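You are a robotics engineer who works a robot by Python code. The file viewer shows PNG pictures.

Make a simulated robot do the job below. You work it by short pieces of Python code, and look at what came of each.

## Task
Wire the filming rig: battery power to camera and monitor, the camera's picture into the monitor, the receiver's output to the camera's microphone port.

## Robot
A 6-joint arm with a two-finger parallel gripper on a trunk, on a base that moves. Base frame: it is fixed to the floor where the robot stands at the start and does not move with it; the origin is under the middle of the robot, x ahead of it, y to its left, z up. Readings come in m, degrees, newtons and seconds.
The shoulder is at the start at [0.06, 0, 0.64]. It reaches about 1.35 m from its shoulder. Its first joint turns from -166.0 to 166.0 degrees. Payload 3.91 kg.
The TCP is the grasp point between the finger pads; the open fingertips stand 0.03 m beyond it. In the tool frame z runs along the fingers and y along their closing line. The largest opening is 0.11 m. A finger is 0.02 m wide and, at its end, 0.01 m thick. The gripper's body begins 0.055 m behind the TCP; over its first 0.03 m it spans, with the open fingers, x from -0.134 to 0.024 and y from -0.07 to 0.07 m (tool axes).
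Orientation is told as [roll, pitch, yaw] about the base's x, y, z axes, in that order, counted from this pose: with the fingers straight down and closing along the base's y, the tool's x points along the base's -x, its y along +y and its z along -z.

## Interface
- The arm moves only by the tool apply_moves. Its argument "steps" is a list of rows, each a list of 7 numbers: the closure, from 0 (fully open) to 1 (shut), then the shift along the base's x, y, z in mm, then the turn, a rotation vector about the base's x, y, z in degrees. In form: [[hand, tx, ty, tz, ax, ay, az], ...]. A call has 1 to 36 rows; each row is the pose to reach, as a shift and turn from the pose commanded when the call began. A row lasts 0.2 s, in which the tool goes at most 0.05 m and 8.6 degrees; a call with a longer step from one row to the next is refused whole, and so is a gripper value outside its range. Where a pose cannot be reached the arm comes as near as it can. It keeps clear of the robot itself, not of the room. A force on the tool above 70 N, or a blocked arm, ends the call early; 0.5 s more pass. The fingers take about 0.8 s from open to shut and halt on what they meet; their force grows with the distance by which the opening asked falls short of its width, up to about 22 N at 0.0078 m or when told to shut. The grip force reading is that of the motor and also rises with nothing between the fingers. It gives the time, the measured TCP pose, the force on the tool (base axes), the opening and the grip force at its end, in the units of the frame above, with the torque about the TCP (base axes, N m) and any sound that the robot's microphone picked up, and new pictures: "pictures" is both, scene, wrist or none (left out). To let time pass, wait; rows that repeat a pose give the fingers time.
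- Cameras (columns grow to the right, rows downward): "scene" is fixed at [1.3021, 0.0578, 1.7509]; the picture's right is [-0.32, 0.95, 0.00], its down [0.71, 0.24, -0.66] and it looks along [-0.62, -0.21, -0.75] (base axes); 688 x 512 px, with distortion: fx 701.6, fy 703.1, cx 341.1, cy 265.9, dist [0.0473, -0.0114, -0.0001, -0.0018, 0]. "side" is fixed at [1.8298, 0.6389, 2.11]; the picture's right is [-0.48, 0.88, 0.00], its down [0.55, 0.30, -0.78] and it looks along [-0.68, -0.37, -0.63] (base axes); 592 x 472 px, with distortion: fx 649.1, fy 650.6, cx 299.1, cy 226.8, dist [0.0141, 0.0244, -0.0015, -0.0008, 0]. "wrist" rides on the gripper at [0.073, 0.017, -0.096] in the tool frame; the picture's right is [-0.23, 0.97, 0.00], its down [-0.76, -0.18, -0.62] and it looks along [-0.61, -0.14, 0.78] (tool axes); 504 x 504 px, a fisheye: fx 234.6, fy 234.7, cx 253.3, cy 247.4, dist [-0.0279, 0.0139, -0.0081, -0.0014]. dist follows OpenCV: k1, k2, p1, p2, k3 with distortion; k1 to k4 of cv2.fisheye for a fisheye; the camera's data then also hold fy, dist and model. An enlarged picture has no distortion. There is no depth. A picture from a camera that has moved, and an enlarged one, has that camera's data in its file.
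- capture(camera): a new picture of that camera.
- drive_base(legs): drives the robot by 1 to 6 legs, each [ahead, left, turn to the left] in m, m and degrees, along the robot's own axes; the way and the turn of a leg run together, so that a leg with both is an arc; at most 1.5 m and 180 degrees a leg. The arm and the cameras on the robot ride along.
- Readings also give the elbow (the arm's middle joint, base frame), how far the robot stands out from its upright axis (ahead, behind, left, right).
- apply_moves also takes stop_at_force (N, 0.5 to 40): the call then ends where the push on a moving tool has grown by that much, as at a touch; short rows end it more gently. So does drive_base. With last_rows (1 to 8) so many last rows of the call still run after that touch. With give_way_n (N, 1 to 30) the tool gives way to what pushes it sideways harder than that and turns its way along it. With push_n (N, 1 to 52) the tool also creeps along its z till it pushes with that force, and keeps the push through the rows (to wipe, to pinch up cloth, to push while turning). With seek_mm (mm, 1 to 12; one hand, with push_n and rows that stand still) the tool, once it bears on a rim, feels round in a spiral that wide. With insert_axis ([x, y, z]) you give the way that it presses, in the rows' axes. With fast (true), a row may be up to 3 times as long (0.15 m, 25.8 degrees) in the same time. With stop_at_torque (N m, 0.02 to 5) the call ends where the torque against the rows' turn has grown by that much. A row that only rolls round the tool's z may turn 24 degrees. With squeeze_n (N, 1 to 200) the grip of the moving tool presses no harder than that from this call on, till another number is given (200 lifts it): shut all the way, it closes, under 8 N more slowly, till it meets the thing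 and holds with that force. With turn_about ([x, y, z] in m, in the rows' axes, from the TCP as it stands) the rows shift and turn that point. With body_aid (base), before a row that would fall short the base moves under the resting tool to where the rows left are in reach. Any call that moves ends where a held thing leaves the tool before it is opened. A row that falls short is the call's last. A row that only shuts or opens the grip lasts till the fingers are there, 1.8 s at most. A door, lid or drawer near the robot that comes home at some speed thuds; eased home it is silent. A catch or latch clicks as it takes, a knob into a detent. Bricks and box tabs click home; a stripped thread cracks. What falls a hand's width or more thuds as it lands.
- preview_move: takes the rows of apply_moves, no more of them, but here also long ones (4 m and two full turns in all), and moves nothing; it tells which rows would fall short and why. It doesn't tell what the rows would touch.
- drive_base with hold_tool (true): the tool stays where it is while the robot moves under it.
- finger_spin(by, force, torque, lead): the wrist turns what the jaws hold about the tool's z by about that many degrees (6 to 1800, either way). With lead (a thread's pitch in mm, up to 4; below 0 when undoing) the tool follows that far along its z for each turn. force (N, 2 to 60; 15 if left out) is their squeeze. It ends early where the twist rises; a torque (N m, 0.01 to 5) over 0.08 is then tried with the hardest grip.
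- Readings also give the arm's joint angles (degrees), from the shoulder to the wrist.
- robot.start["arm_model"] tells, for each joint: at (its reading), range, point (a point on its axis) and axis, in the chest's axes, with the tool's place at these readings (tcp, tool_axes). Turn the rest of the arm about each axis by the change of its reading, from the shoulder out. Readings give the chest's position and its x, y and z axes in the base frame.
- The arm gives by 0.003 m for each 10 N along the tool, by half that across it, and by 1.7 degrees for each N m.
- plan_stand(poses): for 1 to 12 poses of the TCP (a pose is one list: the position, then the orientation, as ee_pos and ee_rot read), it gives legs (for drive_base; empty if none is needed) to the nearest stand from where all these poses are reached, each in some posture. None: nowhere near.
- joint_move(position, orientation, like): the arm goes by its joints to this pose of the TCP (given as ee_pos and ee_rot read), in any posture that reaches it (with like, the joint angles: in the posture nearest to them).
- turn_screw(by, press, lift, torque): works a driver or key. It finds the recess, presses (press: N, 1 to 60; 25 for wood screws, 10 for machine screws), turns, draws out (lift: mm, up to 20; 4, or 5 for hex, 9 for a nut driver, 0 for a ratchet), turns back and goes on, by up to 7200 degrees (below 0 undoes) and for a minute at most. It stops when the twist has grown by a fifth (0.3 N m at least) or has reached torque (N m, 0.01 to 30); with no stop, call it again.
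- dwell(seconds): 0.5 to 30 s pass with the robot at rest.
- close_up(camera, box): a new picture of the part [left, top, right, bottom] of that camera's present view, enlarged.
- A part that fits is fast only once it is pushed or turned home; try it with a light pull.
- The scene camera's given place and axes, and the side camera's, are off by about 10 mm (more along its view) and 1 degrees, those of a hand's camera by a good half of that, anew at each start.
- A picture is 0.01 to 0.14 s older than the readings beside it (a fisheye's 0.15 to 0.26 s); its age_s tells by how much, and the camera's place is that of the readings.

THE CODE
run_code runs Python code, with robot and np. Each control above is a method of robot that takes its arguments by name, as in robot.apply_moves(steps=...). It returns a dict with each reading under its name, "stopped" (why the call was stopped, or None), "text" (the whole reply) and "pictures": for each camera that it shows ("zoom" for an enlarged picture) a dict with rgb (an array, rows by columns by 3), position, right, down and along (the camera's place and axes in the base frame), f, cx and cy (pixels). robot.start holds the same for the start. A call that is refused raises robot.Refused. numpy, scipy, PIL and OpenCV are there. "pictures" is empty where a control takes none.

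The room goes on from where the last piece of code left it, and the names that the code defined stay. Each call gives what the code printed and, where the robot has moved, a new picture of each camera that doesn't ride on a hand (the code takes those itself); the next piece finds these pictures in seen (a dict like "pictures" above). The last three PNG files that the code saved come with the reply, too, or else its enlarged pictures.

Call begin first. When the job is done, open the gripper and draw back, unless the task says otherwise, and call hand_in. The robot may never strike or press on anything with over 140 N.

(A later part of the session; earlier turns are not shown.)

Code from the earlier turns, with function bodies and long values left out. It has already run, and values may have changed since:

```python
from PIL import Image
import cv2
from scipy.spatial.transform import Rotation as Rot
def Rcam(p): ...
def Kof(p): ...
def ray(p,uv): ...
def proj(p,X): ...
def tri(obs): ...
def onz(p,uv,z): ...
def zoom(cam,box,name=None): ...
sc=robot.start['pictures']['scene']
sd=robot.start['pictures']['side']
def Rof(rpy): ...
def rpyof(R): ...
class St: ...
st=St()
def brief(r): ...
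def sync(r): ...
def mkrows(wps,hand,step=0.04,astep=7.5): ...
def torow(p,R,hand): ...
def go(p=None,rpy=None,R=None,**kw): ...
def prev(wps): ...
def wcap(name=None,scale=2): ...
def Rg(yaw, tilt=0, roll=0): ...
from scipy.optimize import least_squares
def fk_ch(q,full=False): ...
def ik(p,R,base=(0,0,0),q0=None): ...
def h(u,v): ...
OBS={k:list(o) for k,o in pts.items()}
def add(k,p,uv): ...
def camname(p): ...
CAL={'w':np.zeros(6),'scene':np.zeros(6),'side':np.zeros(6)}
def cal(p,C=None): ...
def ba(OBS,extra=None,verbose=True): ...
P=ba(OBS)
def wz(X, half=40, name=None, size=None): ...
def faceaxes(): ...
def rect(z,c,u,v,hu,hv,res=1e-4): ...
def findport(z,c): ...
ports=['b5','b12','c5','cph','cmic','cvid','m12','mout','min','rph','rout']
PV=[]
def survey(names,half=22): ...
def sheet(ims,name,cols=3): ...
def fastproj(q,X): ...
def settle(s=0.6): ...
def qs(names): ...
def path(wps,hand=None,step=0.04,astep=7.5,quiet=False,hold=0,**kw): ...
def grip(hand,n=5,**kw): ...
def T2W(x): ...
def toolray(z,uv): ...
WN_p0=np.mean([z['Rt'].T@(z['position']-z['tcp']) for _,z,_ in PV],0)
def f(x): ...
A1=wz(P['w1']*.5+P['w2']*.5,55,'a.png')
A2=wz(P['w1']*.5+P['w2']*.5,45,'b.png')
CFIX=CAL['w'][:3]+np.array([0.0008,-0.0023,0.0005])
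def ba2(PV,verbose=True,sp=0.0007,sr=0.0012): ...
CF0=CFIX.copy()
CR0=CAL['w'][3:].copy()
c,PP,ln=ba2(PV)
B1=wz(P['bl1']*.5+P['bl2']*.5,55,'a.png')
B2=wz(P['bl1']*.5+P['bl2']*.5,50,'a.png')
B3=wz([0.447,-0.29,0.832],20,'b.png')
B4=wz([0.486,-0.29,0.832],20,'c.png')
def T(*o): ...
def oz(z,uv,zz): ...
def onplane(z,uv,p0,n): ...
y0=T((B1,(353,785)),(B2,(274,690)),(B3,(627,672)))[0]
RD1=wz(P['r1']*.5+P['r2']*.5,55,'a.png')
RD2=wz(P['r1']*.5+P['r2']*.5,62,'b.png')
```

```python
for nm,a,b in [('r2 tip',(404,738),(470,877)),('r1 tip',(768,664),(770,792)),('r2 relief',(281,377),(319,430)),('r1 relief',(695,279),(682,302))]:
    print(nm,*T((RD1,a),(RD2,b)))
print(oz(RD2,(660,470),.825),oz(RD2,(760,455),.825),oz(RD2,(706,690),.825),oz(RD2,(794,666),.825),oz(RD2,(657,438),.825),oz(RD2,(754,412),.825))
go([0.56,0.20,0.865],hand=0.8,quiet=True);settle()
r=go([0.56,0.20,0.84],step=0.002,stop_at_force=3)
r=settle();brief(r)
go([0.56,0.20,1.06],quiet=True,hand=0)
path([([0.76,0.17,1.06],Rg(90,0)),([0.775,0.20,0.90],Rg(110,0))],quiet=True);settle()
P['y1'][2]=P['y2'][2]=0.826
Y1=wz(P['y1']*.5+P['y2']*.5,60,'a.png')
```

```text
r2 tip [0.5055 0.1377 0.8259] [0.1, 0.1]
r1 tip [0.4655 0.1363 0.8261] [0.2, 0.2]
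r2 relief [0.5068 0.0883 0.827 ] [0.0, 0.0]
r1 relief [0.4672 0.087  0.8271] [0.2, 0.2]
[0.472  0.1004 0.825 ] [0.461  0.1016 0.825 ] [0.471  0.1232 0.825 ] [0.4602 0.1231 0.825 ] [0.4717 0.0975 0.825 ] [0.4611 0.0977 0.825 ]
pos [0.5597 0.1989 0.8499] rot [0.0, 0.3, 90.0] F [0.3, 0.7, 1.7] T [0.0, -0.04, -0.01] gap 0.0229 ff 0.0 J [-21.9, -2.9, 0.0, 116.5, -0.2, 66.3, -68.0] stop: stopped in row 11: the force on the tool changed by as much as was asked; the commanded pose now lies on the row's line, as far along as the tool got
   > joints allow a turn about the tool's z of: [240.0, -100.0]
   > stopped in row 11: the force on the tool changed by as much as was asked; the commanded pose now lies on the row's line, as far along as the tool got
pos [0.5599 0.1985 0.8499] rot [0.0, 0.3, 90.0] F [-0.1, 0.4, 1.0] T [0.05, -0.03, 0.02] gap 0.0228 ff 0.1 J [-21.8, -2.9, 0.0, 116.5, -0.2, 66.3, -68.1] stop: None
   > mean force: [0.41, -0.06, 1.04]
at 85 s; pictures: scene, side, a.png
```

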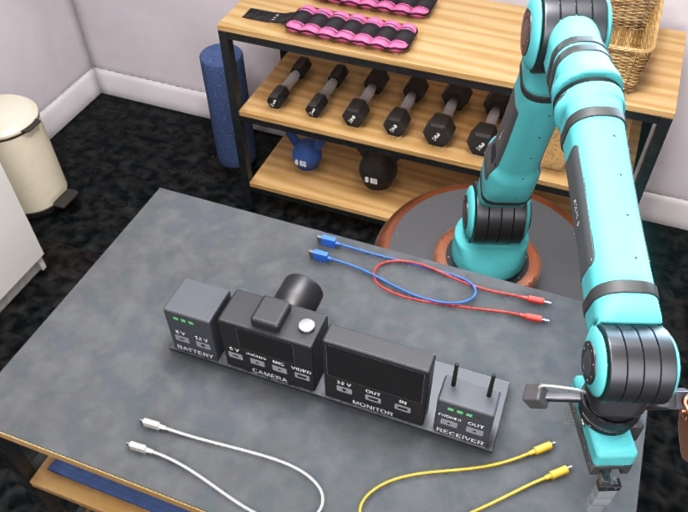

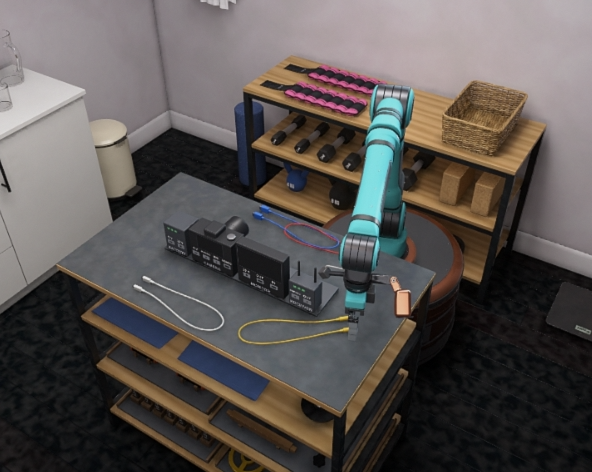

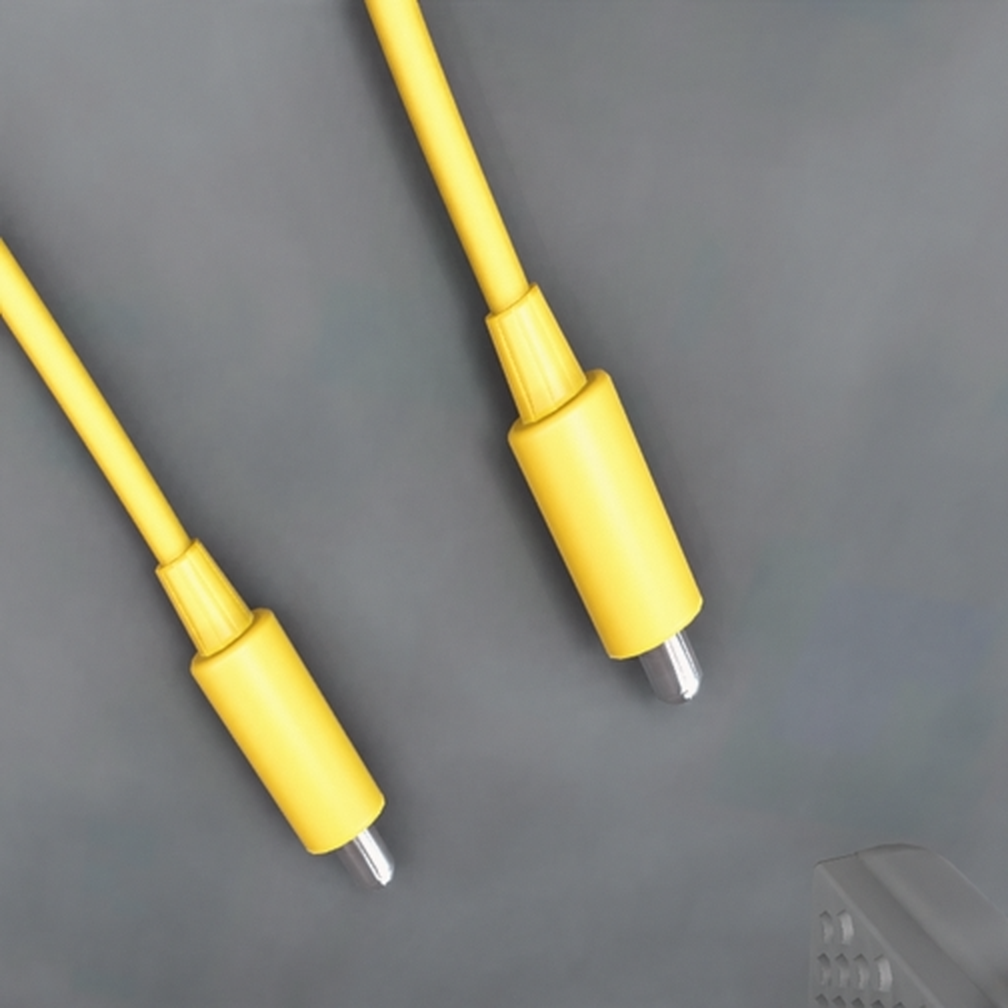

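```python
ZT=0.820
known=dict(PP);known.update({'w1':[0.880,-0.3975,0.8267],'w2':[0.919,-0.397,0.8267],'r1':[0.4664,0.1105,0.8255],'r2':[0.506,0.112,0.8255],'bl1':[0.443,-0.271,0.830],'bl2':[0.4825,-0.272,0.830]})
for nm in('scene','side'):
    O=[(p,uv,np.array(known[k])) for k in known for p,uv in OBS[k] if camname(p)==nm]
    def f(x):
        C=dict(CAL);C[nm]=x
        return np.r_[np.concatenate([(proj(cal(p,C),X)[0]-uv)/p['f']/(0.0004 if p['f']>1000 else 0.0015) for p,uv,X in O]),x[:3]/.012,x[3:]/.02]
    s=least_squares(f,CAL[nm],x_scale=0.01);CAL[nm]=s.x;print(nm,s.x[:3]*1000,np.degrees(s.x[3:]),np.abs(s.fun).max())
n,u,v=faceaxes()
def onface(z,uv,off=0):
    o,d=ray(cal(z),uv);return o+d*np.dot(P['c5']+n*off-o,n)/np.dot(d,n)
for k in('montopFR','battopFL','camtopFR','rectopFR'): print(k,[onface(*o) for o in OBS[k][:2]])
for k in('ant1','ant2','knob','humpFL','plateBR','plateFR','tabBL','tabBR'): print(k,*tri([(cal(p),uv) for p,uv in OBS[k]]))
for uv in[(58,265),(341,416),(436,273),(181,173)]: print('table',onz(cal(sd),uv,ZT))
path([([0.775,0.20,1.1],Rg(90,0)),([0.75,0.05,1.2],Rg(90,0,-42))],quiet=True);settle()
uv=proj(cal(sc),T2W([-0.04,0,-0.06]))[0];print(uv)
G1=zoom('scene',[uv[0]-150,uv[1]-110,uv[0]+150,uv[1]+110])
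Rt=Rof(st.last['ee_rot']);tcp=np.array(st.last['ee_pos'])
ims=[]
for yy in(-0.04,):
    im,A,B=rect(G1,tcp+Rt@np.array([-0.03,yy,-0.06]),-Rt[:,0],-Rt[:,2],0.14,0.10,res=3e-4)
    im=im.copy()
    for xx in np.arange(-0.16,0.11,0.02):
        px=int((0.14-(xx+0.03))/3e-4);cv2.line(im,(px,0),(px,im.shape[0]),(255,255,0),1);cv2.putText(im,'%.2f'%xx,(px+2,12),0,0.4,(255,255,0))
    for zz in np.arange(-0.14,0.041,0.02):
        py=int((0.10+(zz+0.06))/3e-4);cv2.line(im,(0,py),(im.shape[1],py),(255,255,0),1);cv2.putText(im,'%.2f'%zz,(2,py-2),0,0.4,(255,255,0))
Image.fromarray(im).save('a.png')
```

```text
scene [-5.4932 -6.9271  0.7446] [-1.2146  1.0485 -0.527 ] 1.9272960778973645
side [ 1.1291 -5.6652 -0.1315] [-0.0462 -0.2707  0.5251] 1.1662376534845533
montopFR [array([ 0.7657, -0.0142,  0.9725]), array([ 0.7658, -0.0098,  0.9749])]
battopFL [array([ 0.7489, -0.4241,  0.933 ]), array([ 0.7489, -0.424 ,  0.9324])]
camtopFR [array([ 0.7591, -0.1742,  0.9533]), array([ 0.7587, -0.1838,  0.9463])]
rectopFR [array([0.7695, 0.0795, 0.9191]), array([0.7696, 0.0819, 0.9172])]
ant1 [0.7362 0.0165 0.9657] [0.9, 0.2, 2.4, 2.6]
ant2 [0.7389 0.0676 0.9662] [1.0, 0.4, 2.2, 2.9]
knob [ 0.7274 -0.2015  0.9534] [1.0, 1.0, 1.4, 1.7]
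humpFL [ 0.7461 -0.2798  0.9607] [0.3, 0.3]
plateBR [0.6475 0.0939 0.8289] [1.2, 0.3, 1.5]
plateFR [0.7699 0.0893 0.8286] [0.2, 0.2]
tabBL [ 0.3812 -0.6582  0.8042] [0.6, 0.6]
tabBR [0.4427 0.3079 0.8152] [1.1, 1.3, 0.4]
table [ 0.9531 -0.6686  0.82  ]
table [1.0126 0.2827 0.82  ]
table [0.4498 0.3093 0.82  ]
table [ 0.3995 -0.6426  0.82  ]
[560.1527 209.052 ]
Traceback (most recent call last):
  File "code22", line 18, in <module>
    G1=zoom('scene',[uv[0]-150,uv[1]-110,uv[0]+150,uv[1]+110])
  File "code4", line 32, in zoom
    z=robot.close_up(camera=cam,box=[int(round(b)) for b in box])['pictures']['zoom']
      ~~~~~~~~~~~~~~^^^^^^^^^^^^^^^^^^^^^^^^^^^^^^^^^^^^^^^^^^^^^
Refused: 710 is not a number from 0 to 688
at 90 s; pictures: scene, side
```

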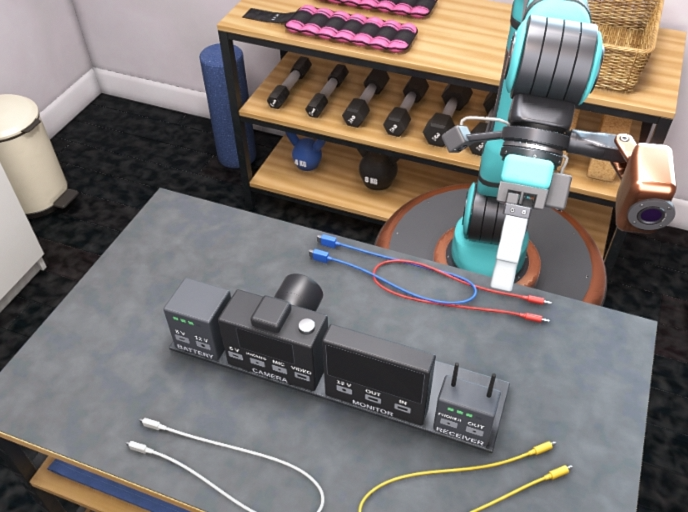

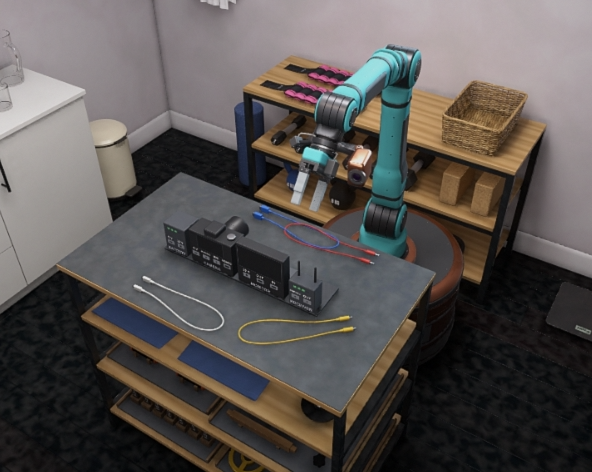

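```python
G1=zoom('scene',[420,105,688,305])
Rt=Rof(st.last['ee_rot']);tcp=np.array(st.last['ee_pos'])
im,A,B=rect(G1,tcp+Rt@np.array([-0.03,-0.02,-0.06]),-Rt[:,0],-Rt[:,2],0.14,0.10,res=3e-4)
im=im.copy()
for xx in np.arange(-0.16,0.11,0.02):
    px=int((0.14-(xx+0.03))/3e-4);cv2.line(im,(px,0),(px,im.shape[0]),(255,255,0),1);cv2.putText(im,'%.2f'%xx,(px+2,12),0,0.4,(255,255,0))
for zz in np.arange(-0.14,0.041,0.02):
    py=int((0.10+(zz+0.06))/3e-4);cv2.line(im,(0,py),(im.shape[1],py),(255,255,0),1);cv2.putText(im,'%.2f'%zz,(2,py-2),0,0.4,(255,255,0))
Image.fromarray(im).save('a.png')
print(Rt.T@(tcp-sc['position']))
```

```text
[0.0087 0.7784 0.044 ]
at 90 s; pictures: a.png
```

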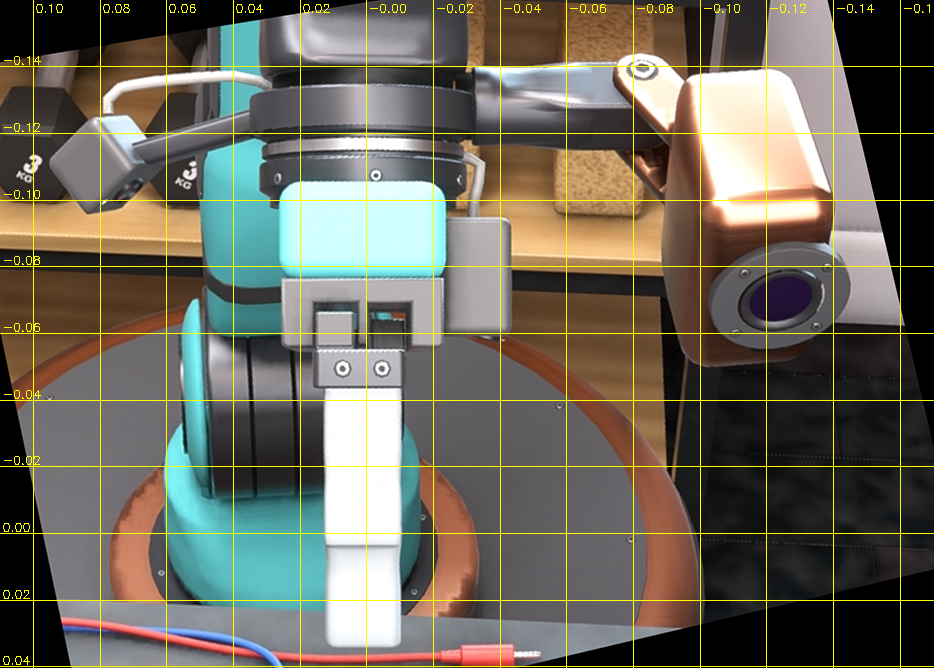

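```python
go([0.8,0.25,1.3],R=Rg(15,15),quiet=True);settle()
Wa=wcap();Image.fromarray(Wa['rgb'][::-1,::-1]).resize((1008,1008),Image.LANCZOS).save('a.png')
go([0.55,0.5,1.3],R=Rg(70,15),quiet=True);settle()
Wb=wcap();Image.fromarray(Wb['rgb'][::-1,::-1]).resize((1008,1008),Image.LANCZOS).save('b.png')
def floormap(ps,name):
    xs=np.arange(2.6,-0.9,-0.004);ys=np.arange(1.8,-1.6,-0.004);Xg,Yg=np.meshgrid(xs,ys,indexing='ij');X=np.c_[Xg.ravel(),Yg.ravel(),0*Xg.ravel()]
    out=[]
    for p in ps:
        uv=proj(cal(p),X).reshape(*Xg.shape,2).astype(np.float32);im=cv2.remap(p['rgb'],uv[...,0],uv[...,1],cv2.INTER_LINEAR)
        im=(255*(im/255.)**0.6).astype(np.uint8)
        for x in np.arange(-0.5,2.6,0.5): r=int((2.6-x)/.004);cv2.line(im,(0,r),(im.shape[1],r),(255,255,0),1);cv2.putText(im,'x%.1f'%x,(2,r-2),0,.5,(255,255,0))
        for y in np.arange(-1.5,1.8,0.5): c_=int((1.8-y)/.004);cv2.line(im,(c_,0),(c_,im.shape[0]),(255,255,0),1);cv2.putText(im,'y%.1f'%y,(c_+2,14),0,.5,(255,255,0))
        out.append(im)
    sheet(out,name,len(out))
floormap([Wa,Wb],'c.png')
```

```text
at 97 s; pictures: scene, side, a.png, b.png, c.png
```

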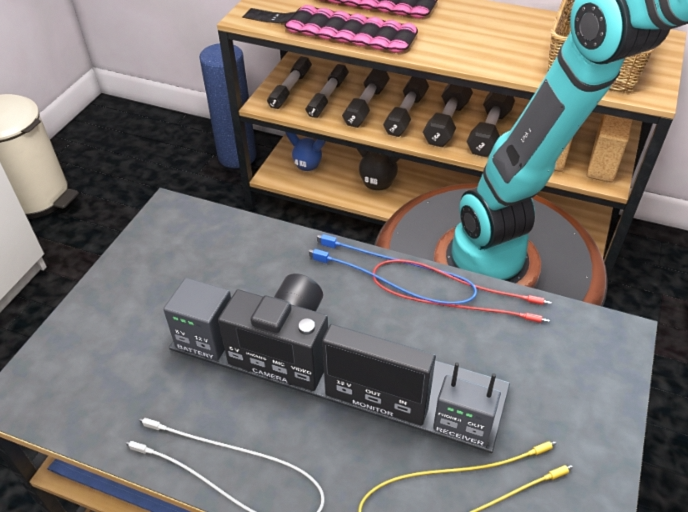

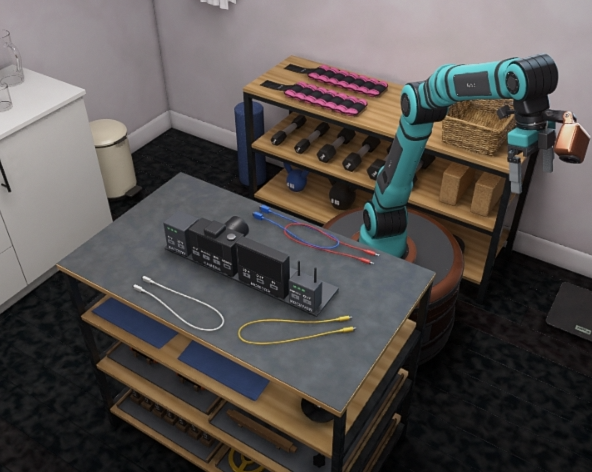

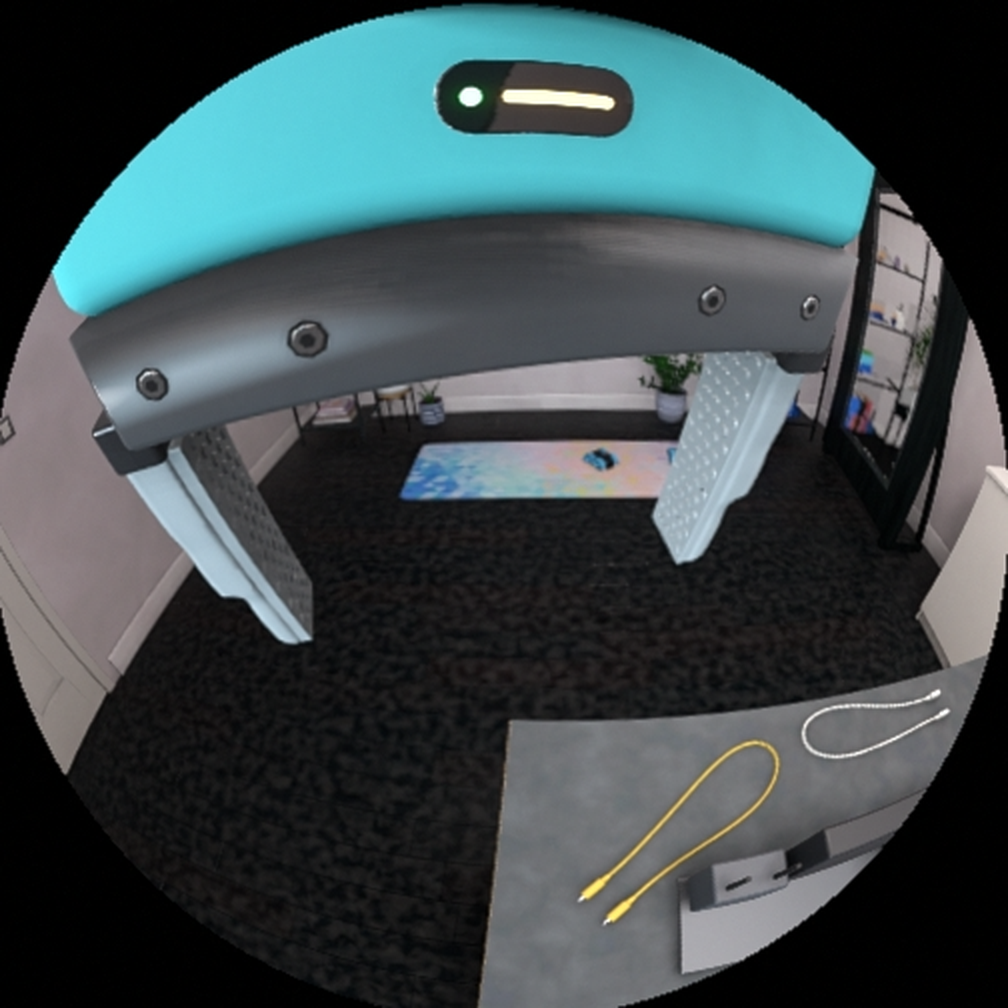

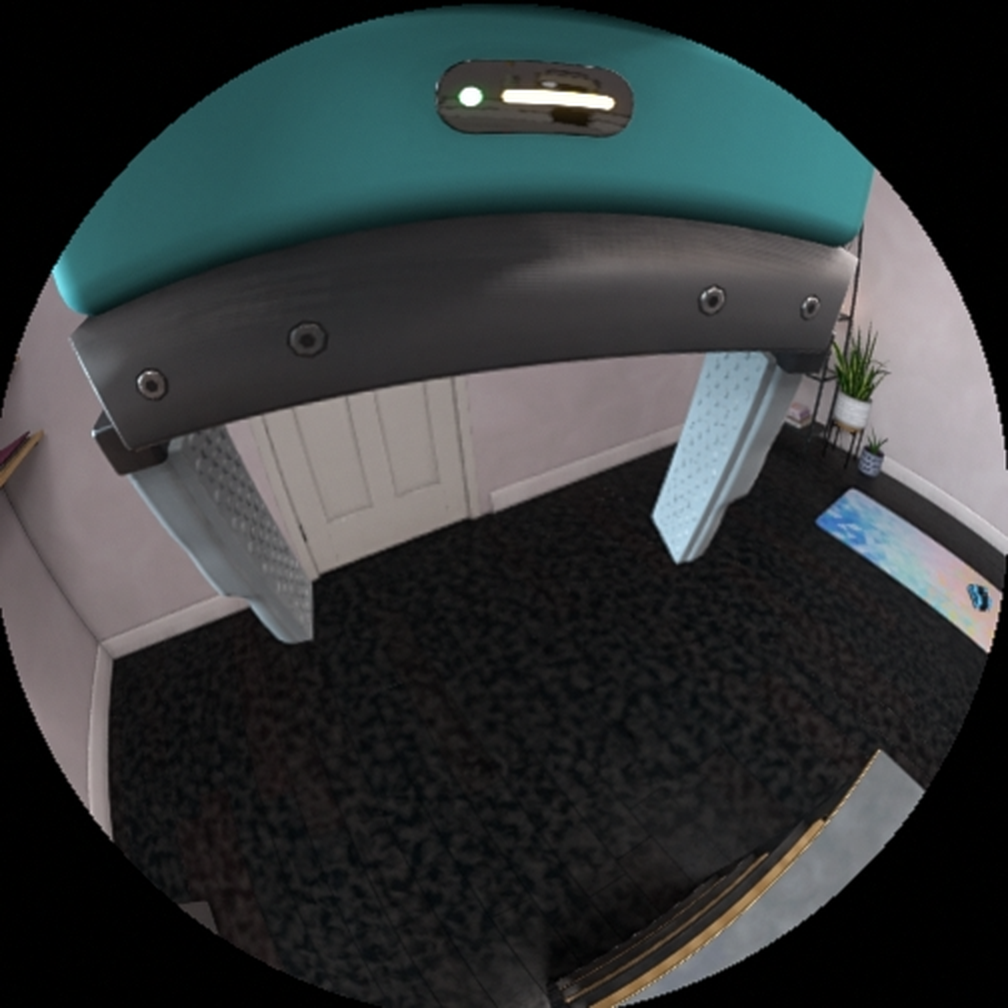

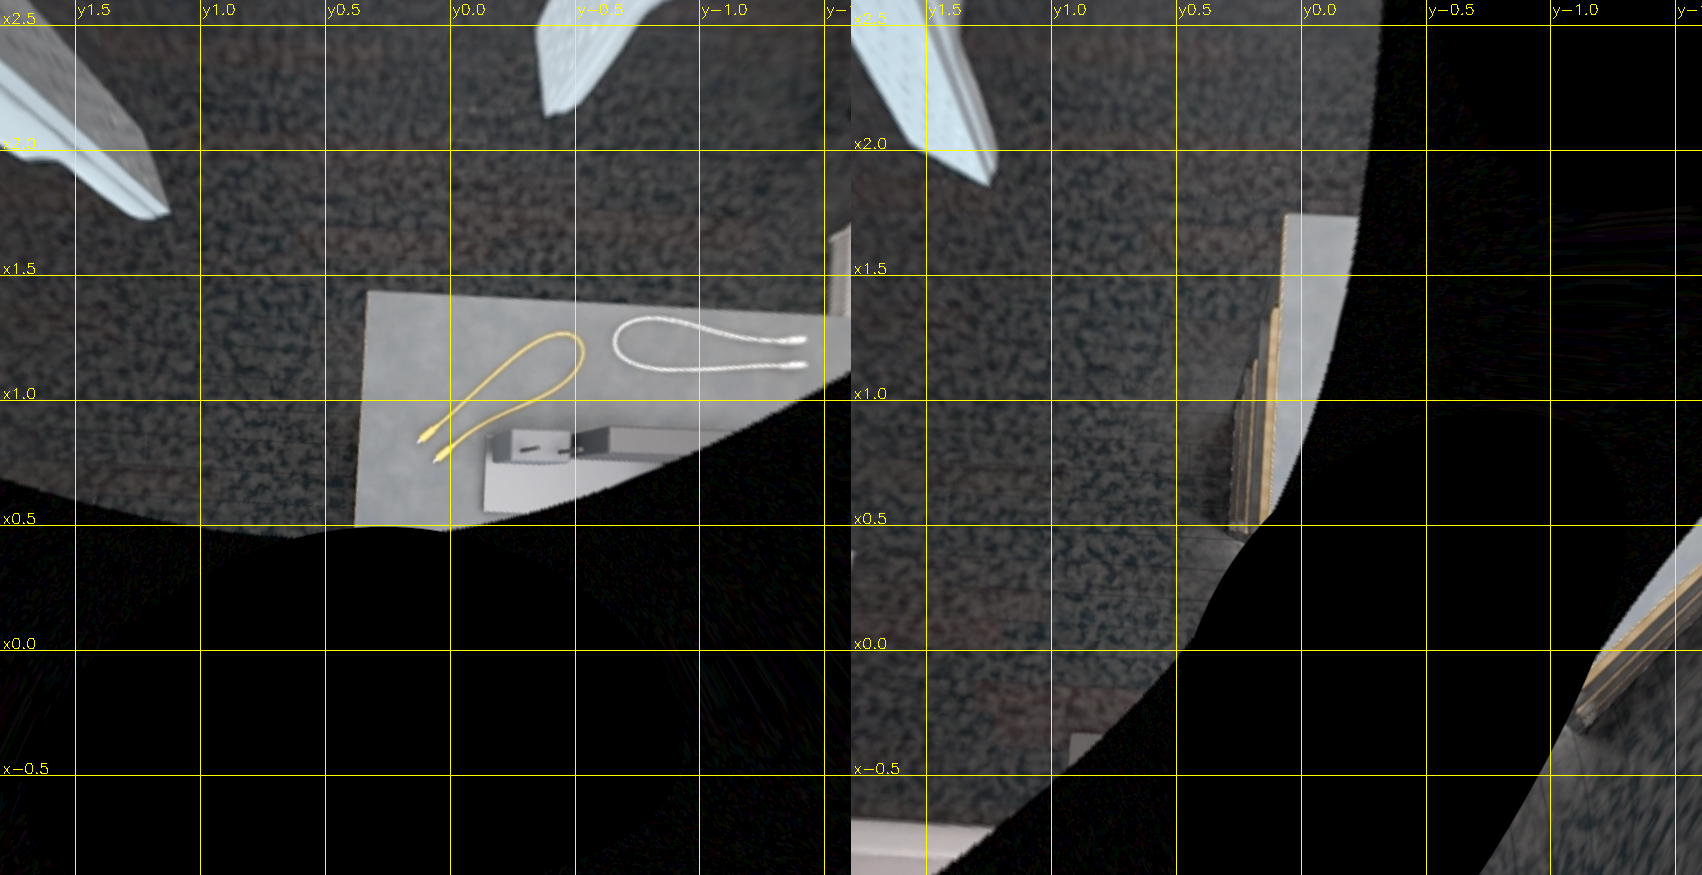

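```python
bs=(1.42,-0.2,180)
for nm,p,R in [('white',[0.92,-0.39,0.85],Rg(270,25)),('yellow',[0.75,0.15,0.85],Rg(125,25)),('b5',[0.77,-0.41,0.893],Rg(178,25)),('rout',[0.79,0.06,0.893],Rg(178,25)),('blue',[0.44,-0.27,0.85],Rg(270,0)),('red',[0.47,0.1,0.85],Rg(90,0)),('lift',[0.5,0.05,1.22],Rg(180,30)),('front',[0.97,-0.2,0.85],Rg(180,0))]:
    print(nm,ik(p,R,bs))
go([0.5,0.0,1.2],R=Rg(0,0),quiet=True)
r=robot.drive_base(legs=[[0.06,0.4,0],[0.2,0.38,0],[1.17,0,0]]);brief(r);print(r['robot x, y, heading']);sync(r)
```

```text
white (array([-13.5, -10.5, 126.3,  27.9,  61.2, -89.5]), 0.0)
yellow (array([ 26.4,   6. , 109.1, -17.1,  44.1,  38.7]), 0.0)
b5 (array([-23.2,  -2.6, 114.1, -14.3,  46.8,  33. ]), 0.0)
rout (array([ 28. ,  -2.7, 114. ,  14.5,  46.9, -33.8]), 0.0)
blue (array([ -4.5,  34.5,  65.5,  -0.1,  80.1, -85.5]), 0.0)
red (array([18.6, 36.4, 62.3, -0.1, 81.5, 71.4]), 0.0)
lift (array([ 18.1,  26.4,  41.9,   8.9,  83.2, -17. ]), 0.0)
front (array([ -0.2, -17.7, 130. ,  -0.1,  67.9,   0.3]), 0.0)
pos [1.916  0.741  1.1997] rot [0.1, -0.3, -1.8] F [-0.5, 0.4, -0.6] T [-0.01, 0.03, 0.01] gap 0.1096 ff 0.0 J [0.1, -12.5, 0.0, 88.5, 0.1, 103.6, -0.1] stop: None
[1.4146, 0.7573, -2.0]
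at 110 s; pictures: scene, side
```

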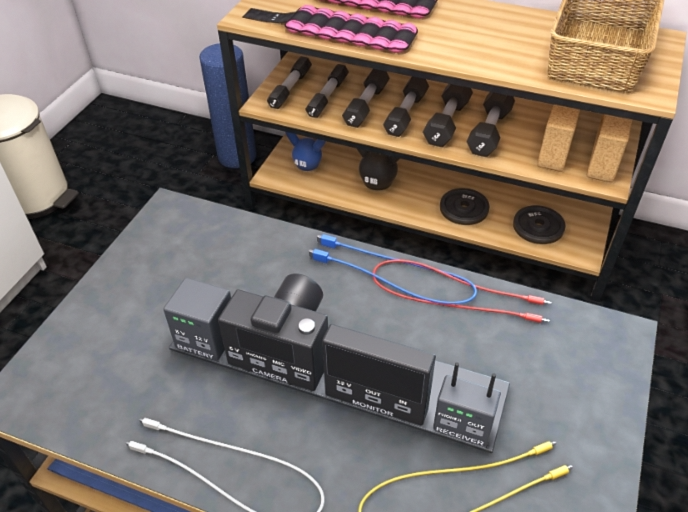

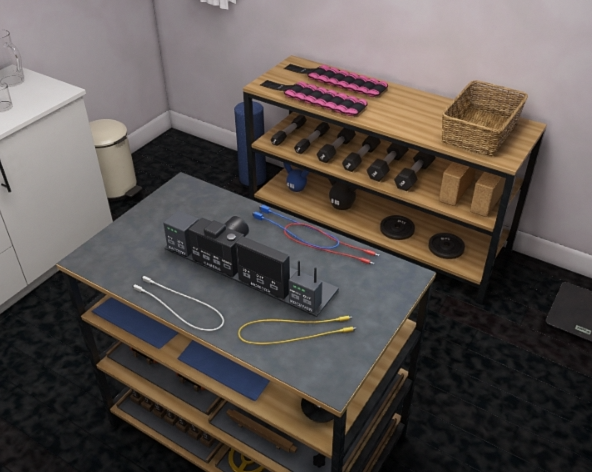

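```python
def drive_to(x,y,hd):
    cx,cy,ch=st.last['robot x, y, heading'];a=np.radians(ch)
    d=np.array([x-cx,y-cy]);leg=[float(d@[np.cos(a),np.sin(a)]),float(d@[-np.sin(a),np.cos(a)]),0]
    turn=(hd-ch+180)%360-180
    legs=[l for l in(leg,[0,0,float(turn)]) if np.abs(l).max()>1e-3]
    r=robot.drive_base(legs=legs);sync(r);print(r['robot x, y, heading'],r['stopped']);return r
r=robot.drive_base(legs=[[0.05,0,0],[0,0,90],[0,0,90]]);sync(r);print(r['robot x, y, heading'],r['stopped'])
drive_to(1.46,-0.22,178)
brief(settle());sync(st.last)
```

```text
[1.4649, 0.7587, 178.1] None
[1.4587, -0.2237, 178.1] None
pos [ 0.9619 -0.2064  1.1985] rot [0.1, -0.1, 178.2] F [0.1, 0.3, -0.1] T [0.0, -0.04, 0.0] gap 0.1096 ff 0.0 J [0.1, -12.5, 0.0, 88.5, 0.1, 103.6, -0.1] stop: None
   > mean force: [-0.29, 0.33, -0.07]
at 124 s; pictures: scene, side
```

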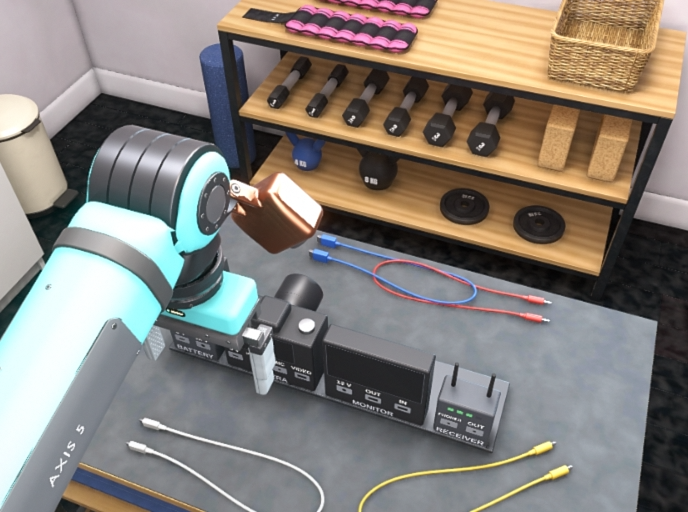

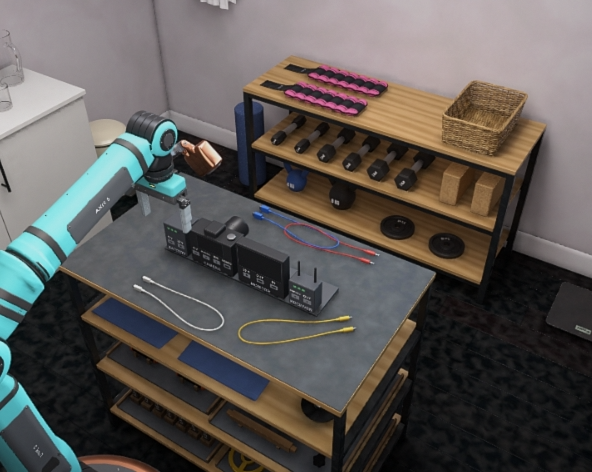

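```python
PVold=list(PV);PV.clear()
YI=177.66
go([0.86,-0.33,0.98],R=Rg(YI,25),quiet=True); qs(['b5','b12','c5','cph','cmic','cvid'])
go([0.81,-0.36,0.92],R=Rg(YI,25),quiet=True); qs(['b5','b12','c5','cph'])
go([0.81,-0.23,0.92],R=Rg(YI,25),quiet=True); qs(['c5','cph','cmic','cvid','m12'])
go([0.82,-0.10,0.93],R=Rg(YI,25),quiet=True); qs(['cvid','m12','mout','min','rph'])
go([0.82,0.02,0.93],R=Rg(YI,25),quiet=True); qs(['mout','min','rph','rout'])
go([0.86,-0.05,0.99],R=Rg(YI,15),quiet=True); qs(['cvid','m12','mout','min','rph','rout'])
go([0.87,-0.25,0.99],R=Rg(YI+25,15),quiet=True); qs(['b5','b12','c5','cph','cmic','cvid','m12','mout'])
c,PP2,ln2=ba2(PV)
for k,v in PP2.items(): print(k,v,(v-P[k])*1000)
```

```text
17 ['b5', 'b12', 'c5', 'cph', 'cmic', 'cvid'] [0.859, -0.3314, 0.9827] [ 0.86 -0.33  0.98]
18 ['b5', 'b12', 'c5'] [0.8099, -0.3598, 0.922] [ 0.81 -0.36  0.92]
19 ['cph', 'cmic', 'cvid'] [0.8095, -0.2315, 0.9219] [ 0.81 -0.23  0.92]
20 ['m12', 'mout', 'min'] [0.821, -0.1025, 0.9286] [ 0.82 -0.1   0.93]
21 ['mout', 'rph', 'rout'] [0.8196, 0.0204, 0.9325] [0.82 0.02 0.93]
22 ['cvid', 'mout', 'min', 'rph', 'rout'] [0.8606, -0.0513, 0.9905] [ 0.86 -0.05  0.99]
23 ['b5', 'b12', 'c5', 'cph', 'cmic', 'cvid', 'm12', 'mout'] [0.8699, -0.2535, 0.9872] [ 0.87 -0.25  0.99]
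w [-1.6398 -3.0666  7.9231] [ 0.1345 -0.5949  0.11  ] [0.8659 0.7661 0.0353] 2.0228918764942536
b5 [ 0.7517 -0.4052  0.8658] [2.1484 1.988  0.3906]
b12 [ 0.753  -0.3685  0.8659] [1.9856 1.7379 0.4647]
c5 [ 0.755  -0.3129  0.8659] [1.6642 1.3992 0.5017]
cph [ 0.7563 -0.276   0.8659] [1.4579 1.2392 0.5216]
cmic [ 0.7577 -0.2393  0.8659] [1.2853 1.041  0.5201]
cvid [ 0.7587 -0.2024  0.8657] [0.81   0.9053 0.2361]
m12 [ 0.7613 -0.1351  0.8658] [0.6123 0.8012 0.4359]
mout [ 0.7629 -0.0901  0.8659] [0.3824 0.8319 0.4845]
min [ 0.7645 -0.0451  0.8659] [0.1198 0.8467 0.4911]
rph [0.7669 0.0235 0.8659] [-0.2544  1.0764  0.5078]
rout [0.7682 0.0607 0.8659] [-0.4865  1.3855  0.4506]
at 139 s; pictures: scene, side, 273_zoom.png, 274_zoom.png, 275_zoom.png
```

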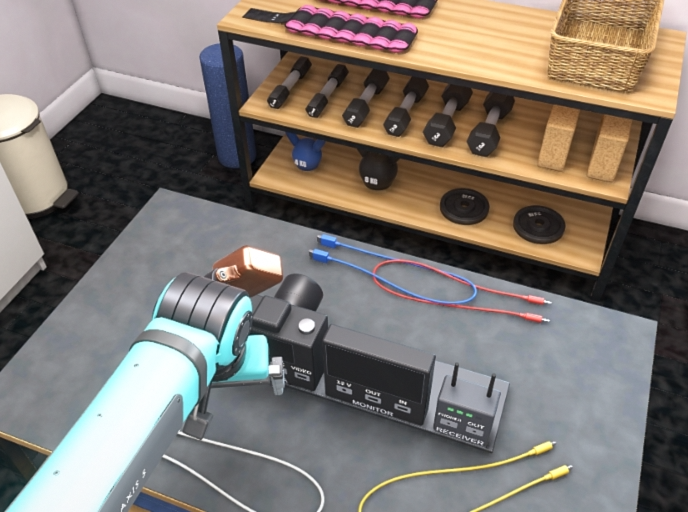

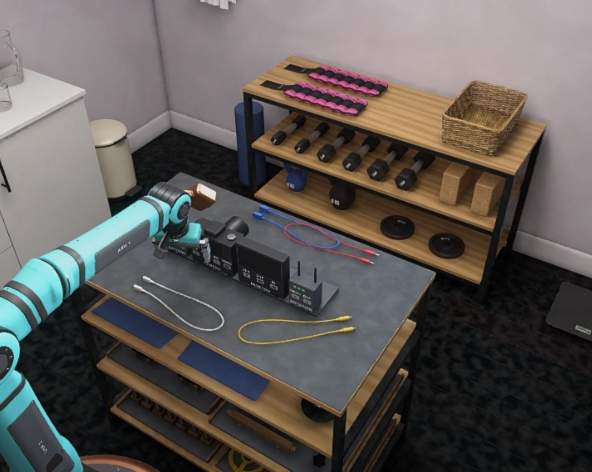

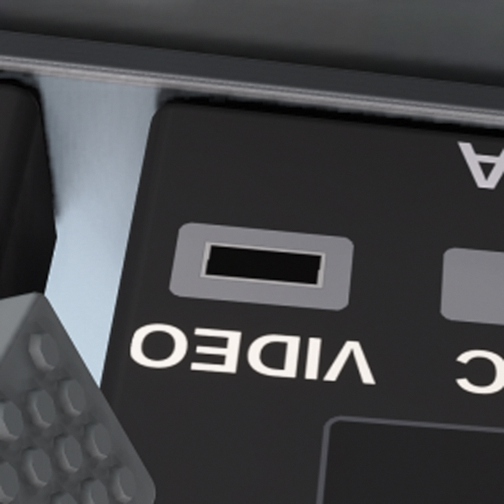

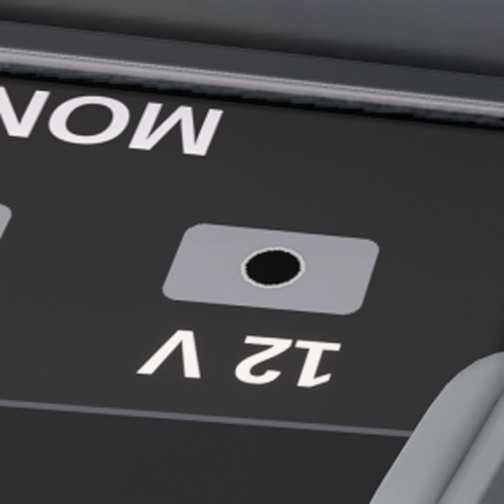

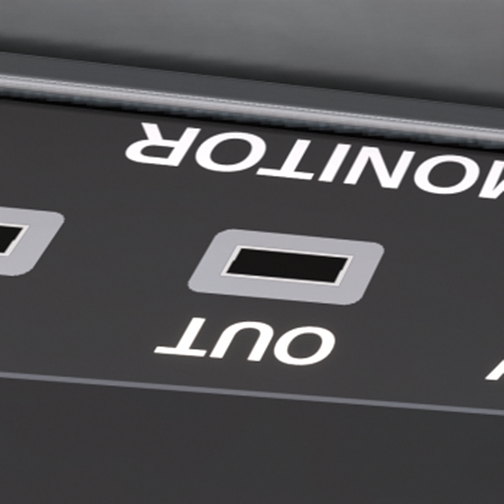

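```python
c,PP3,ln3=ba2(PV+PVold)
CAL['w']=c; P.update(PP2); PSI=np.radians(-2.15); YI=180-2.15
def top(c,zp,hw=0.05,name='a.png',half=None,res=1e-4,z=None):
    # plan view at height zp; picture up = -x, right = +y
    c=np.array([c[0],c[1],zp])
    if z is None:
        d=np.linalg.norm(T2W(WN_p0)-c); z=wz(c,half or min(200,int(235*hw*1.35/d)+4))
    im,A,B=rect(z,c,np.array([0,1.,0]),np.array([-1.,0,0]),hw,hw,res);im=im.copy();N=im.shape[0]
    g=0.01 if hw<=0.06 else 0.05
    for x in np.arange(np.ceil((c[0]-hw)/g)*g,c[0]+hw,g):
        r=int(round((x-c[0]+hw)/res));cv2.line(im,(0,r),(14,r),(0,255,0),1);cv2.putText(im,'%.2f'%x,(16,r+4),0,.45,(0,255,0))
        for y in np.arange(np.ceil((c[1]-hw)/g)*g,c[1]+hw,g):
            k=int(round((y-c[1]+hw)/res));cv2.drawMarker(im,(k,r),(0,255,0),cv2.MARKER_CROSS,7,1)
    for y in np.arange(np.ceil((c[1]-hw)/g)*g,c[1]+hw,g):
        k=int(round((y-c[1]+hw)/res));cv2.putText(im,'%.2f'%y,(k-20,14),0,.45,(0,255,0))
    Image.fromarray(im).save(name)
    st.top=(c,hw,res,z); return z
def tp(col,row):
    c,hw,res,_=st.top; return np.array([c[0]-hw+row*res,c[1]-hw+col*res,c[2]])
def hover(c,yaw,z=0.91,hand=0):
    f=np.array([np.cos(np.radians(yaw)),np.sin(np.radians(yaw)),0]);l=np.array([-f[1],f[0],0])
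    p=np.array([c[0],c[1],z])+f*0.045-l*0.0147
    go(p,R=Rg(yaw,0),hand=hand,quiet=True);settle()
go([0.9,-0.38,1.03],R=Rg(250,0),quiet=True)
hover([0.9,-0.395],270)
top([0.9,-0.395],0.8335)
```

```text
w [-1.5542 -2.78    8.0549] [ 0.0385 -0.6325  0.2647] [0.8655 0.7665 0.0404] 2.3175708584544576
at 144 s; pictures: scene, side, a.png
```

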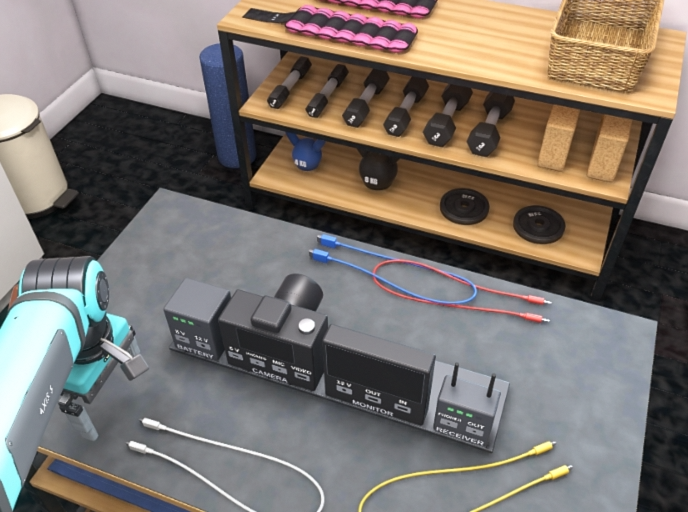

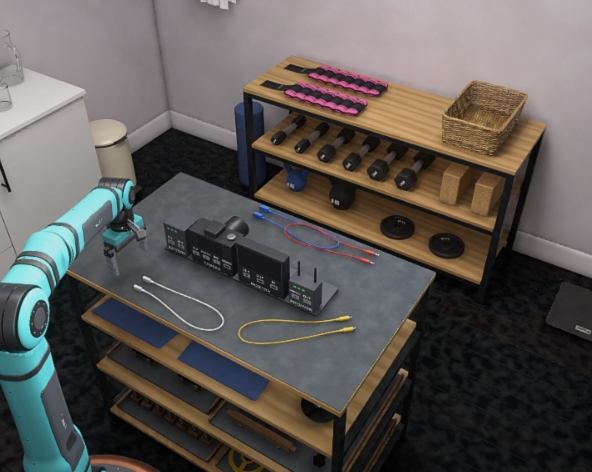

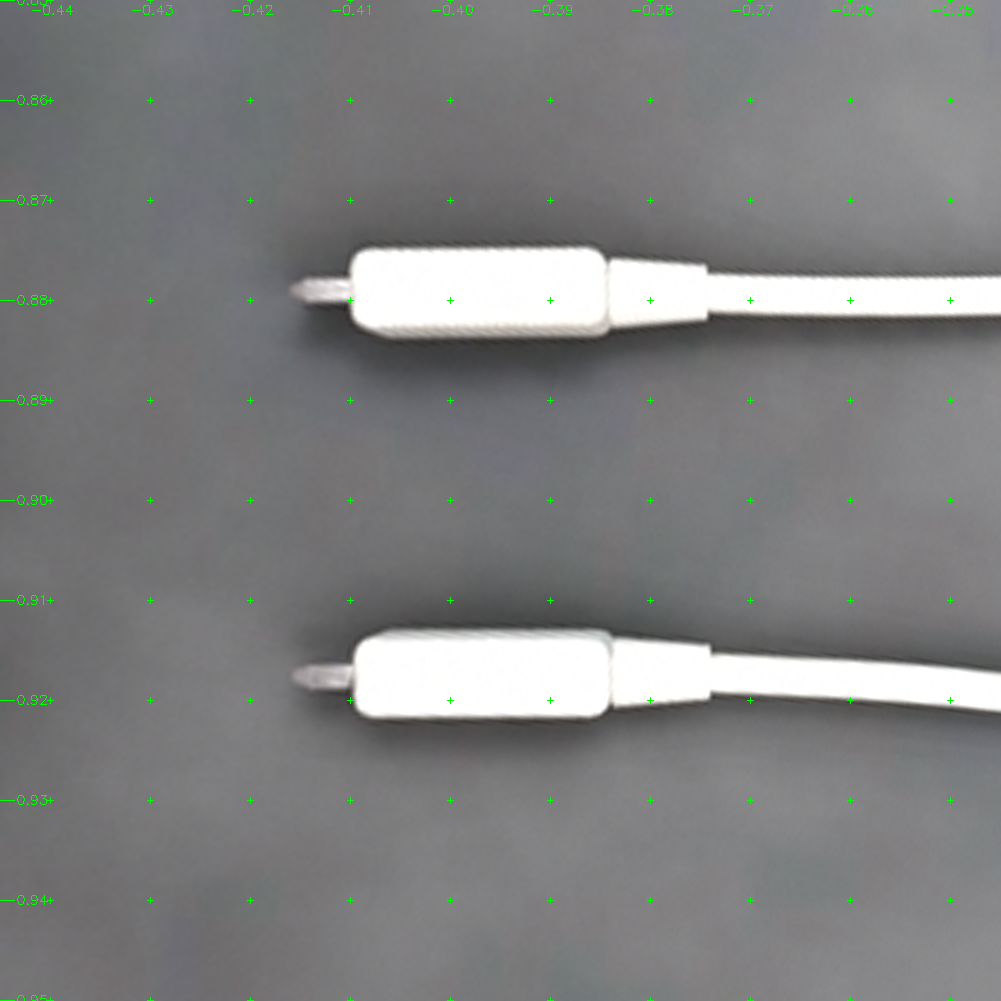

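```python
def H(gap): return 1-gap/0.11
Rv=Rg(270,0)
go([0.862,-0.397,0.885],R=Rv,hand=H(0.05),quiet=True);grip(H(0.05),3)
go([0.862,-0.397,0.859],step=0.01,quiet=True);r=settle();brief(r)
k1=wz([0.879,-0.397,0.828],35)
path([([0.858,-0.397,0.859],Rv),([0.854,-0.397,0.861],Rv),([0.850,-0.397,0.862],Rv),([0.843,-0.397,0.861],Rv)],step=0.0015,quiet=True);r=settle();brief(r)
k2=wz([0.872,-0.397,0.828],35)
go([0.843,-0.397,0.89],quiet=True)
hover([0.89,-0.395],270)
top([0.89,-0.395],0.828)
sheet([k1['rgb'],k2['rgb']],'b.png',2)
```

```text
pos [ 0.8619 -0.3973  0.858 ] rot [0.4, -0.1, -90.0] F [-0.8, 0.4, 0.2] T [-0.01, 0.04, -0.01] gap 0.0501 ff 0.0 J [-20.0, -0.3, 0.0, 112.8, 0.2, 67.6, -72.0] stop: None
   > mean force: [0.04, 0.14, -0.09]
pos [ 0.8427 -0.3986  0.8619] rot [0.4, -0.1, -90.0] F [-0.5, -0.2, 0.5] T [-0.03, -0.03, -0.02] gap 0.0501 ff 0.1 J [-19.5, 1.3, 0.0, 110.8, 0.2, 68.0, -72.5] stop: None
   > mean force: [0.03, -0.23, -0.07]
at 154 s; pictures: scene, side, a.png, b.png
```

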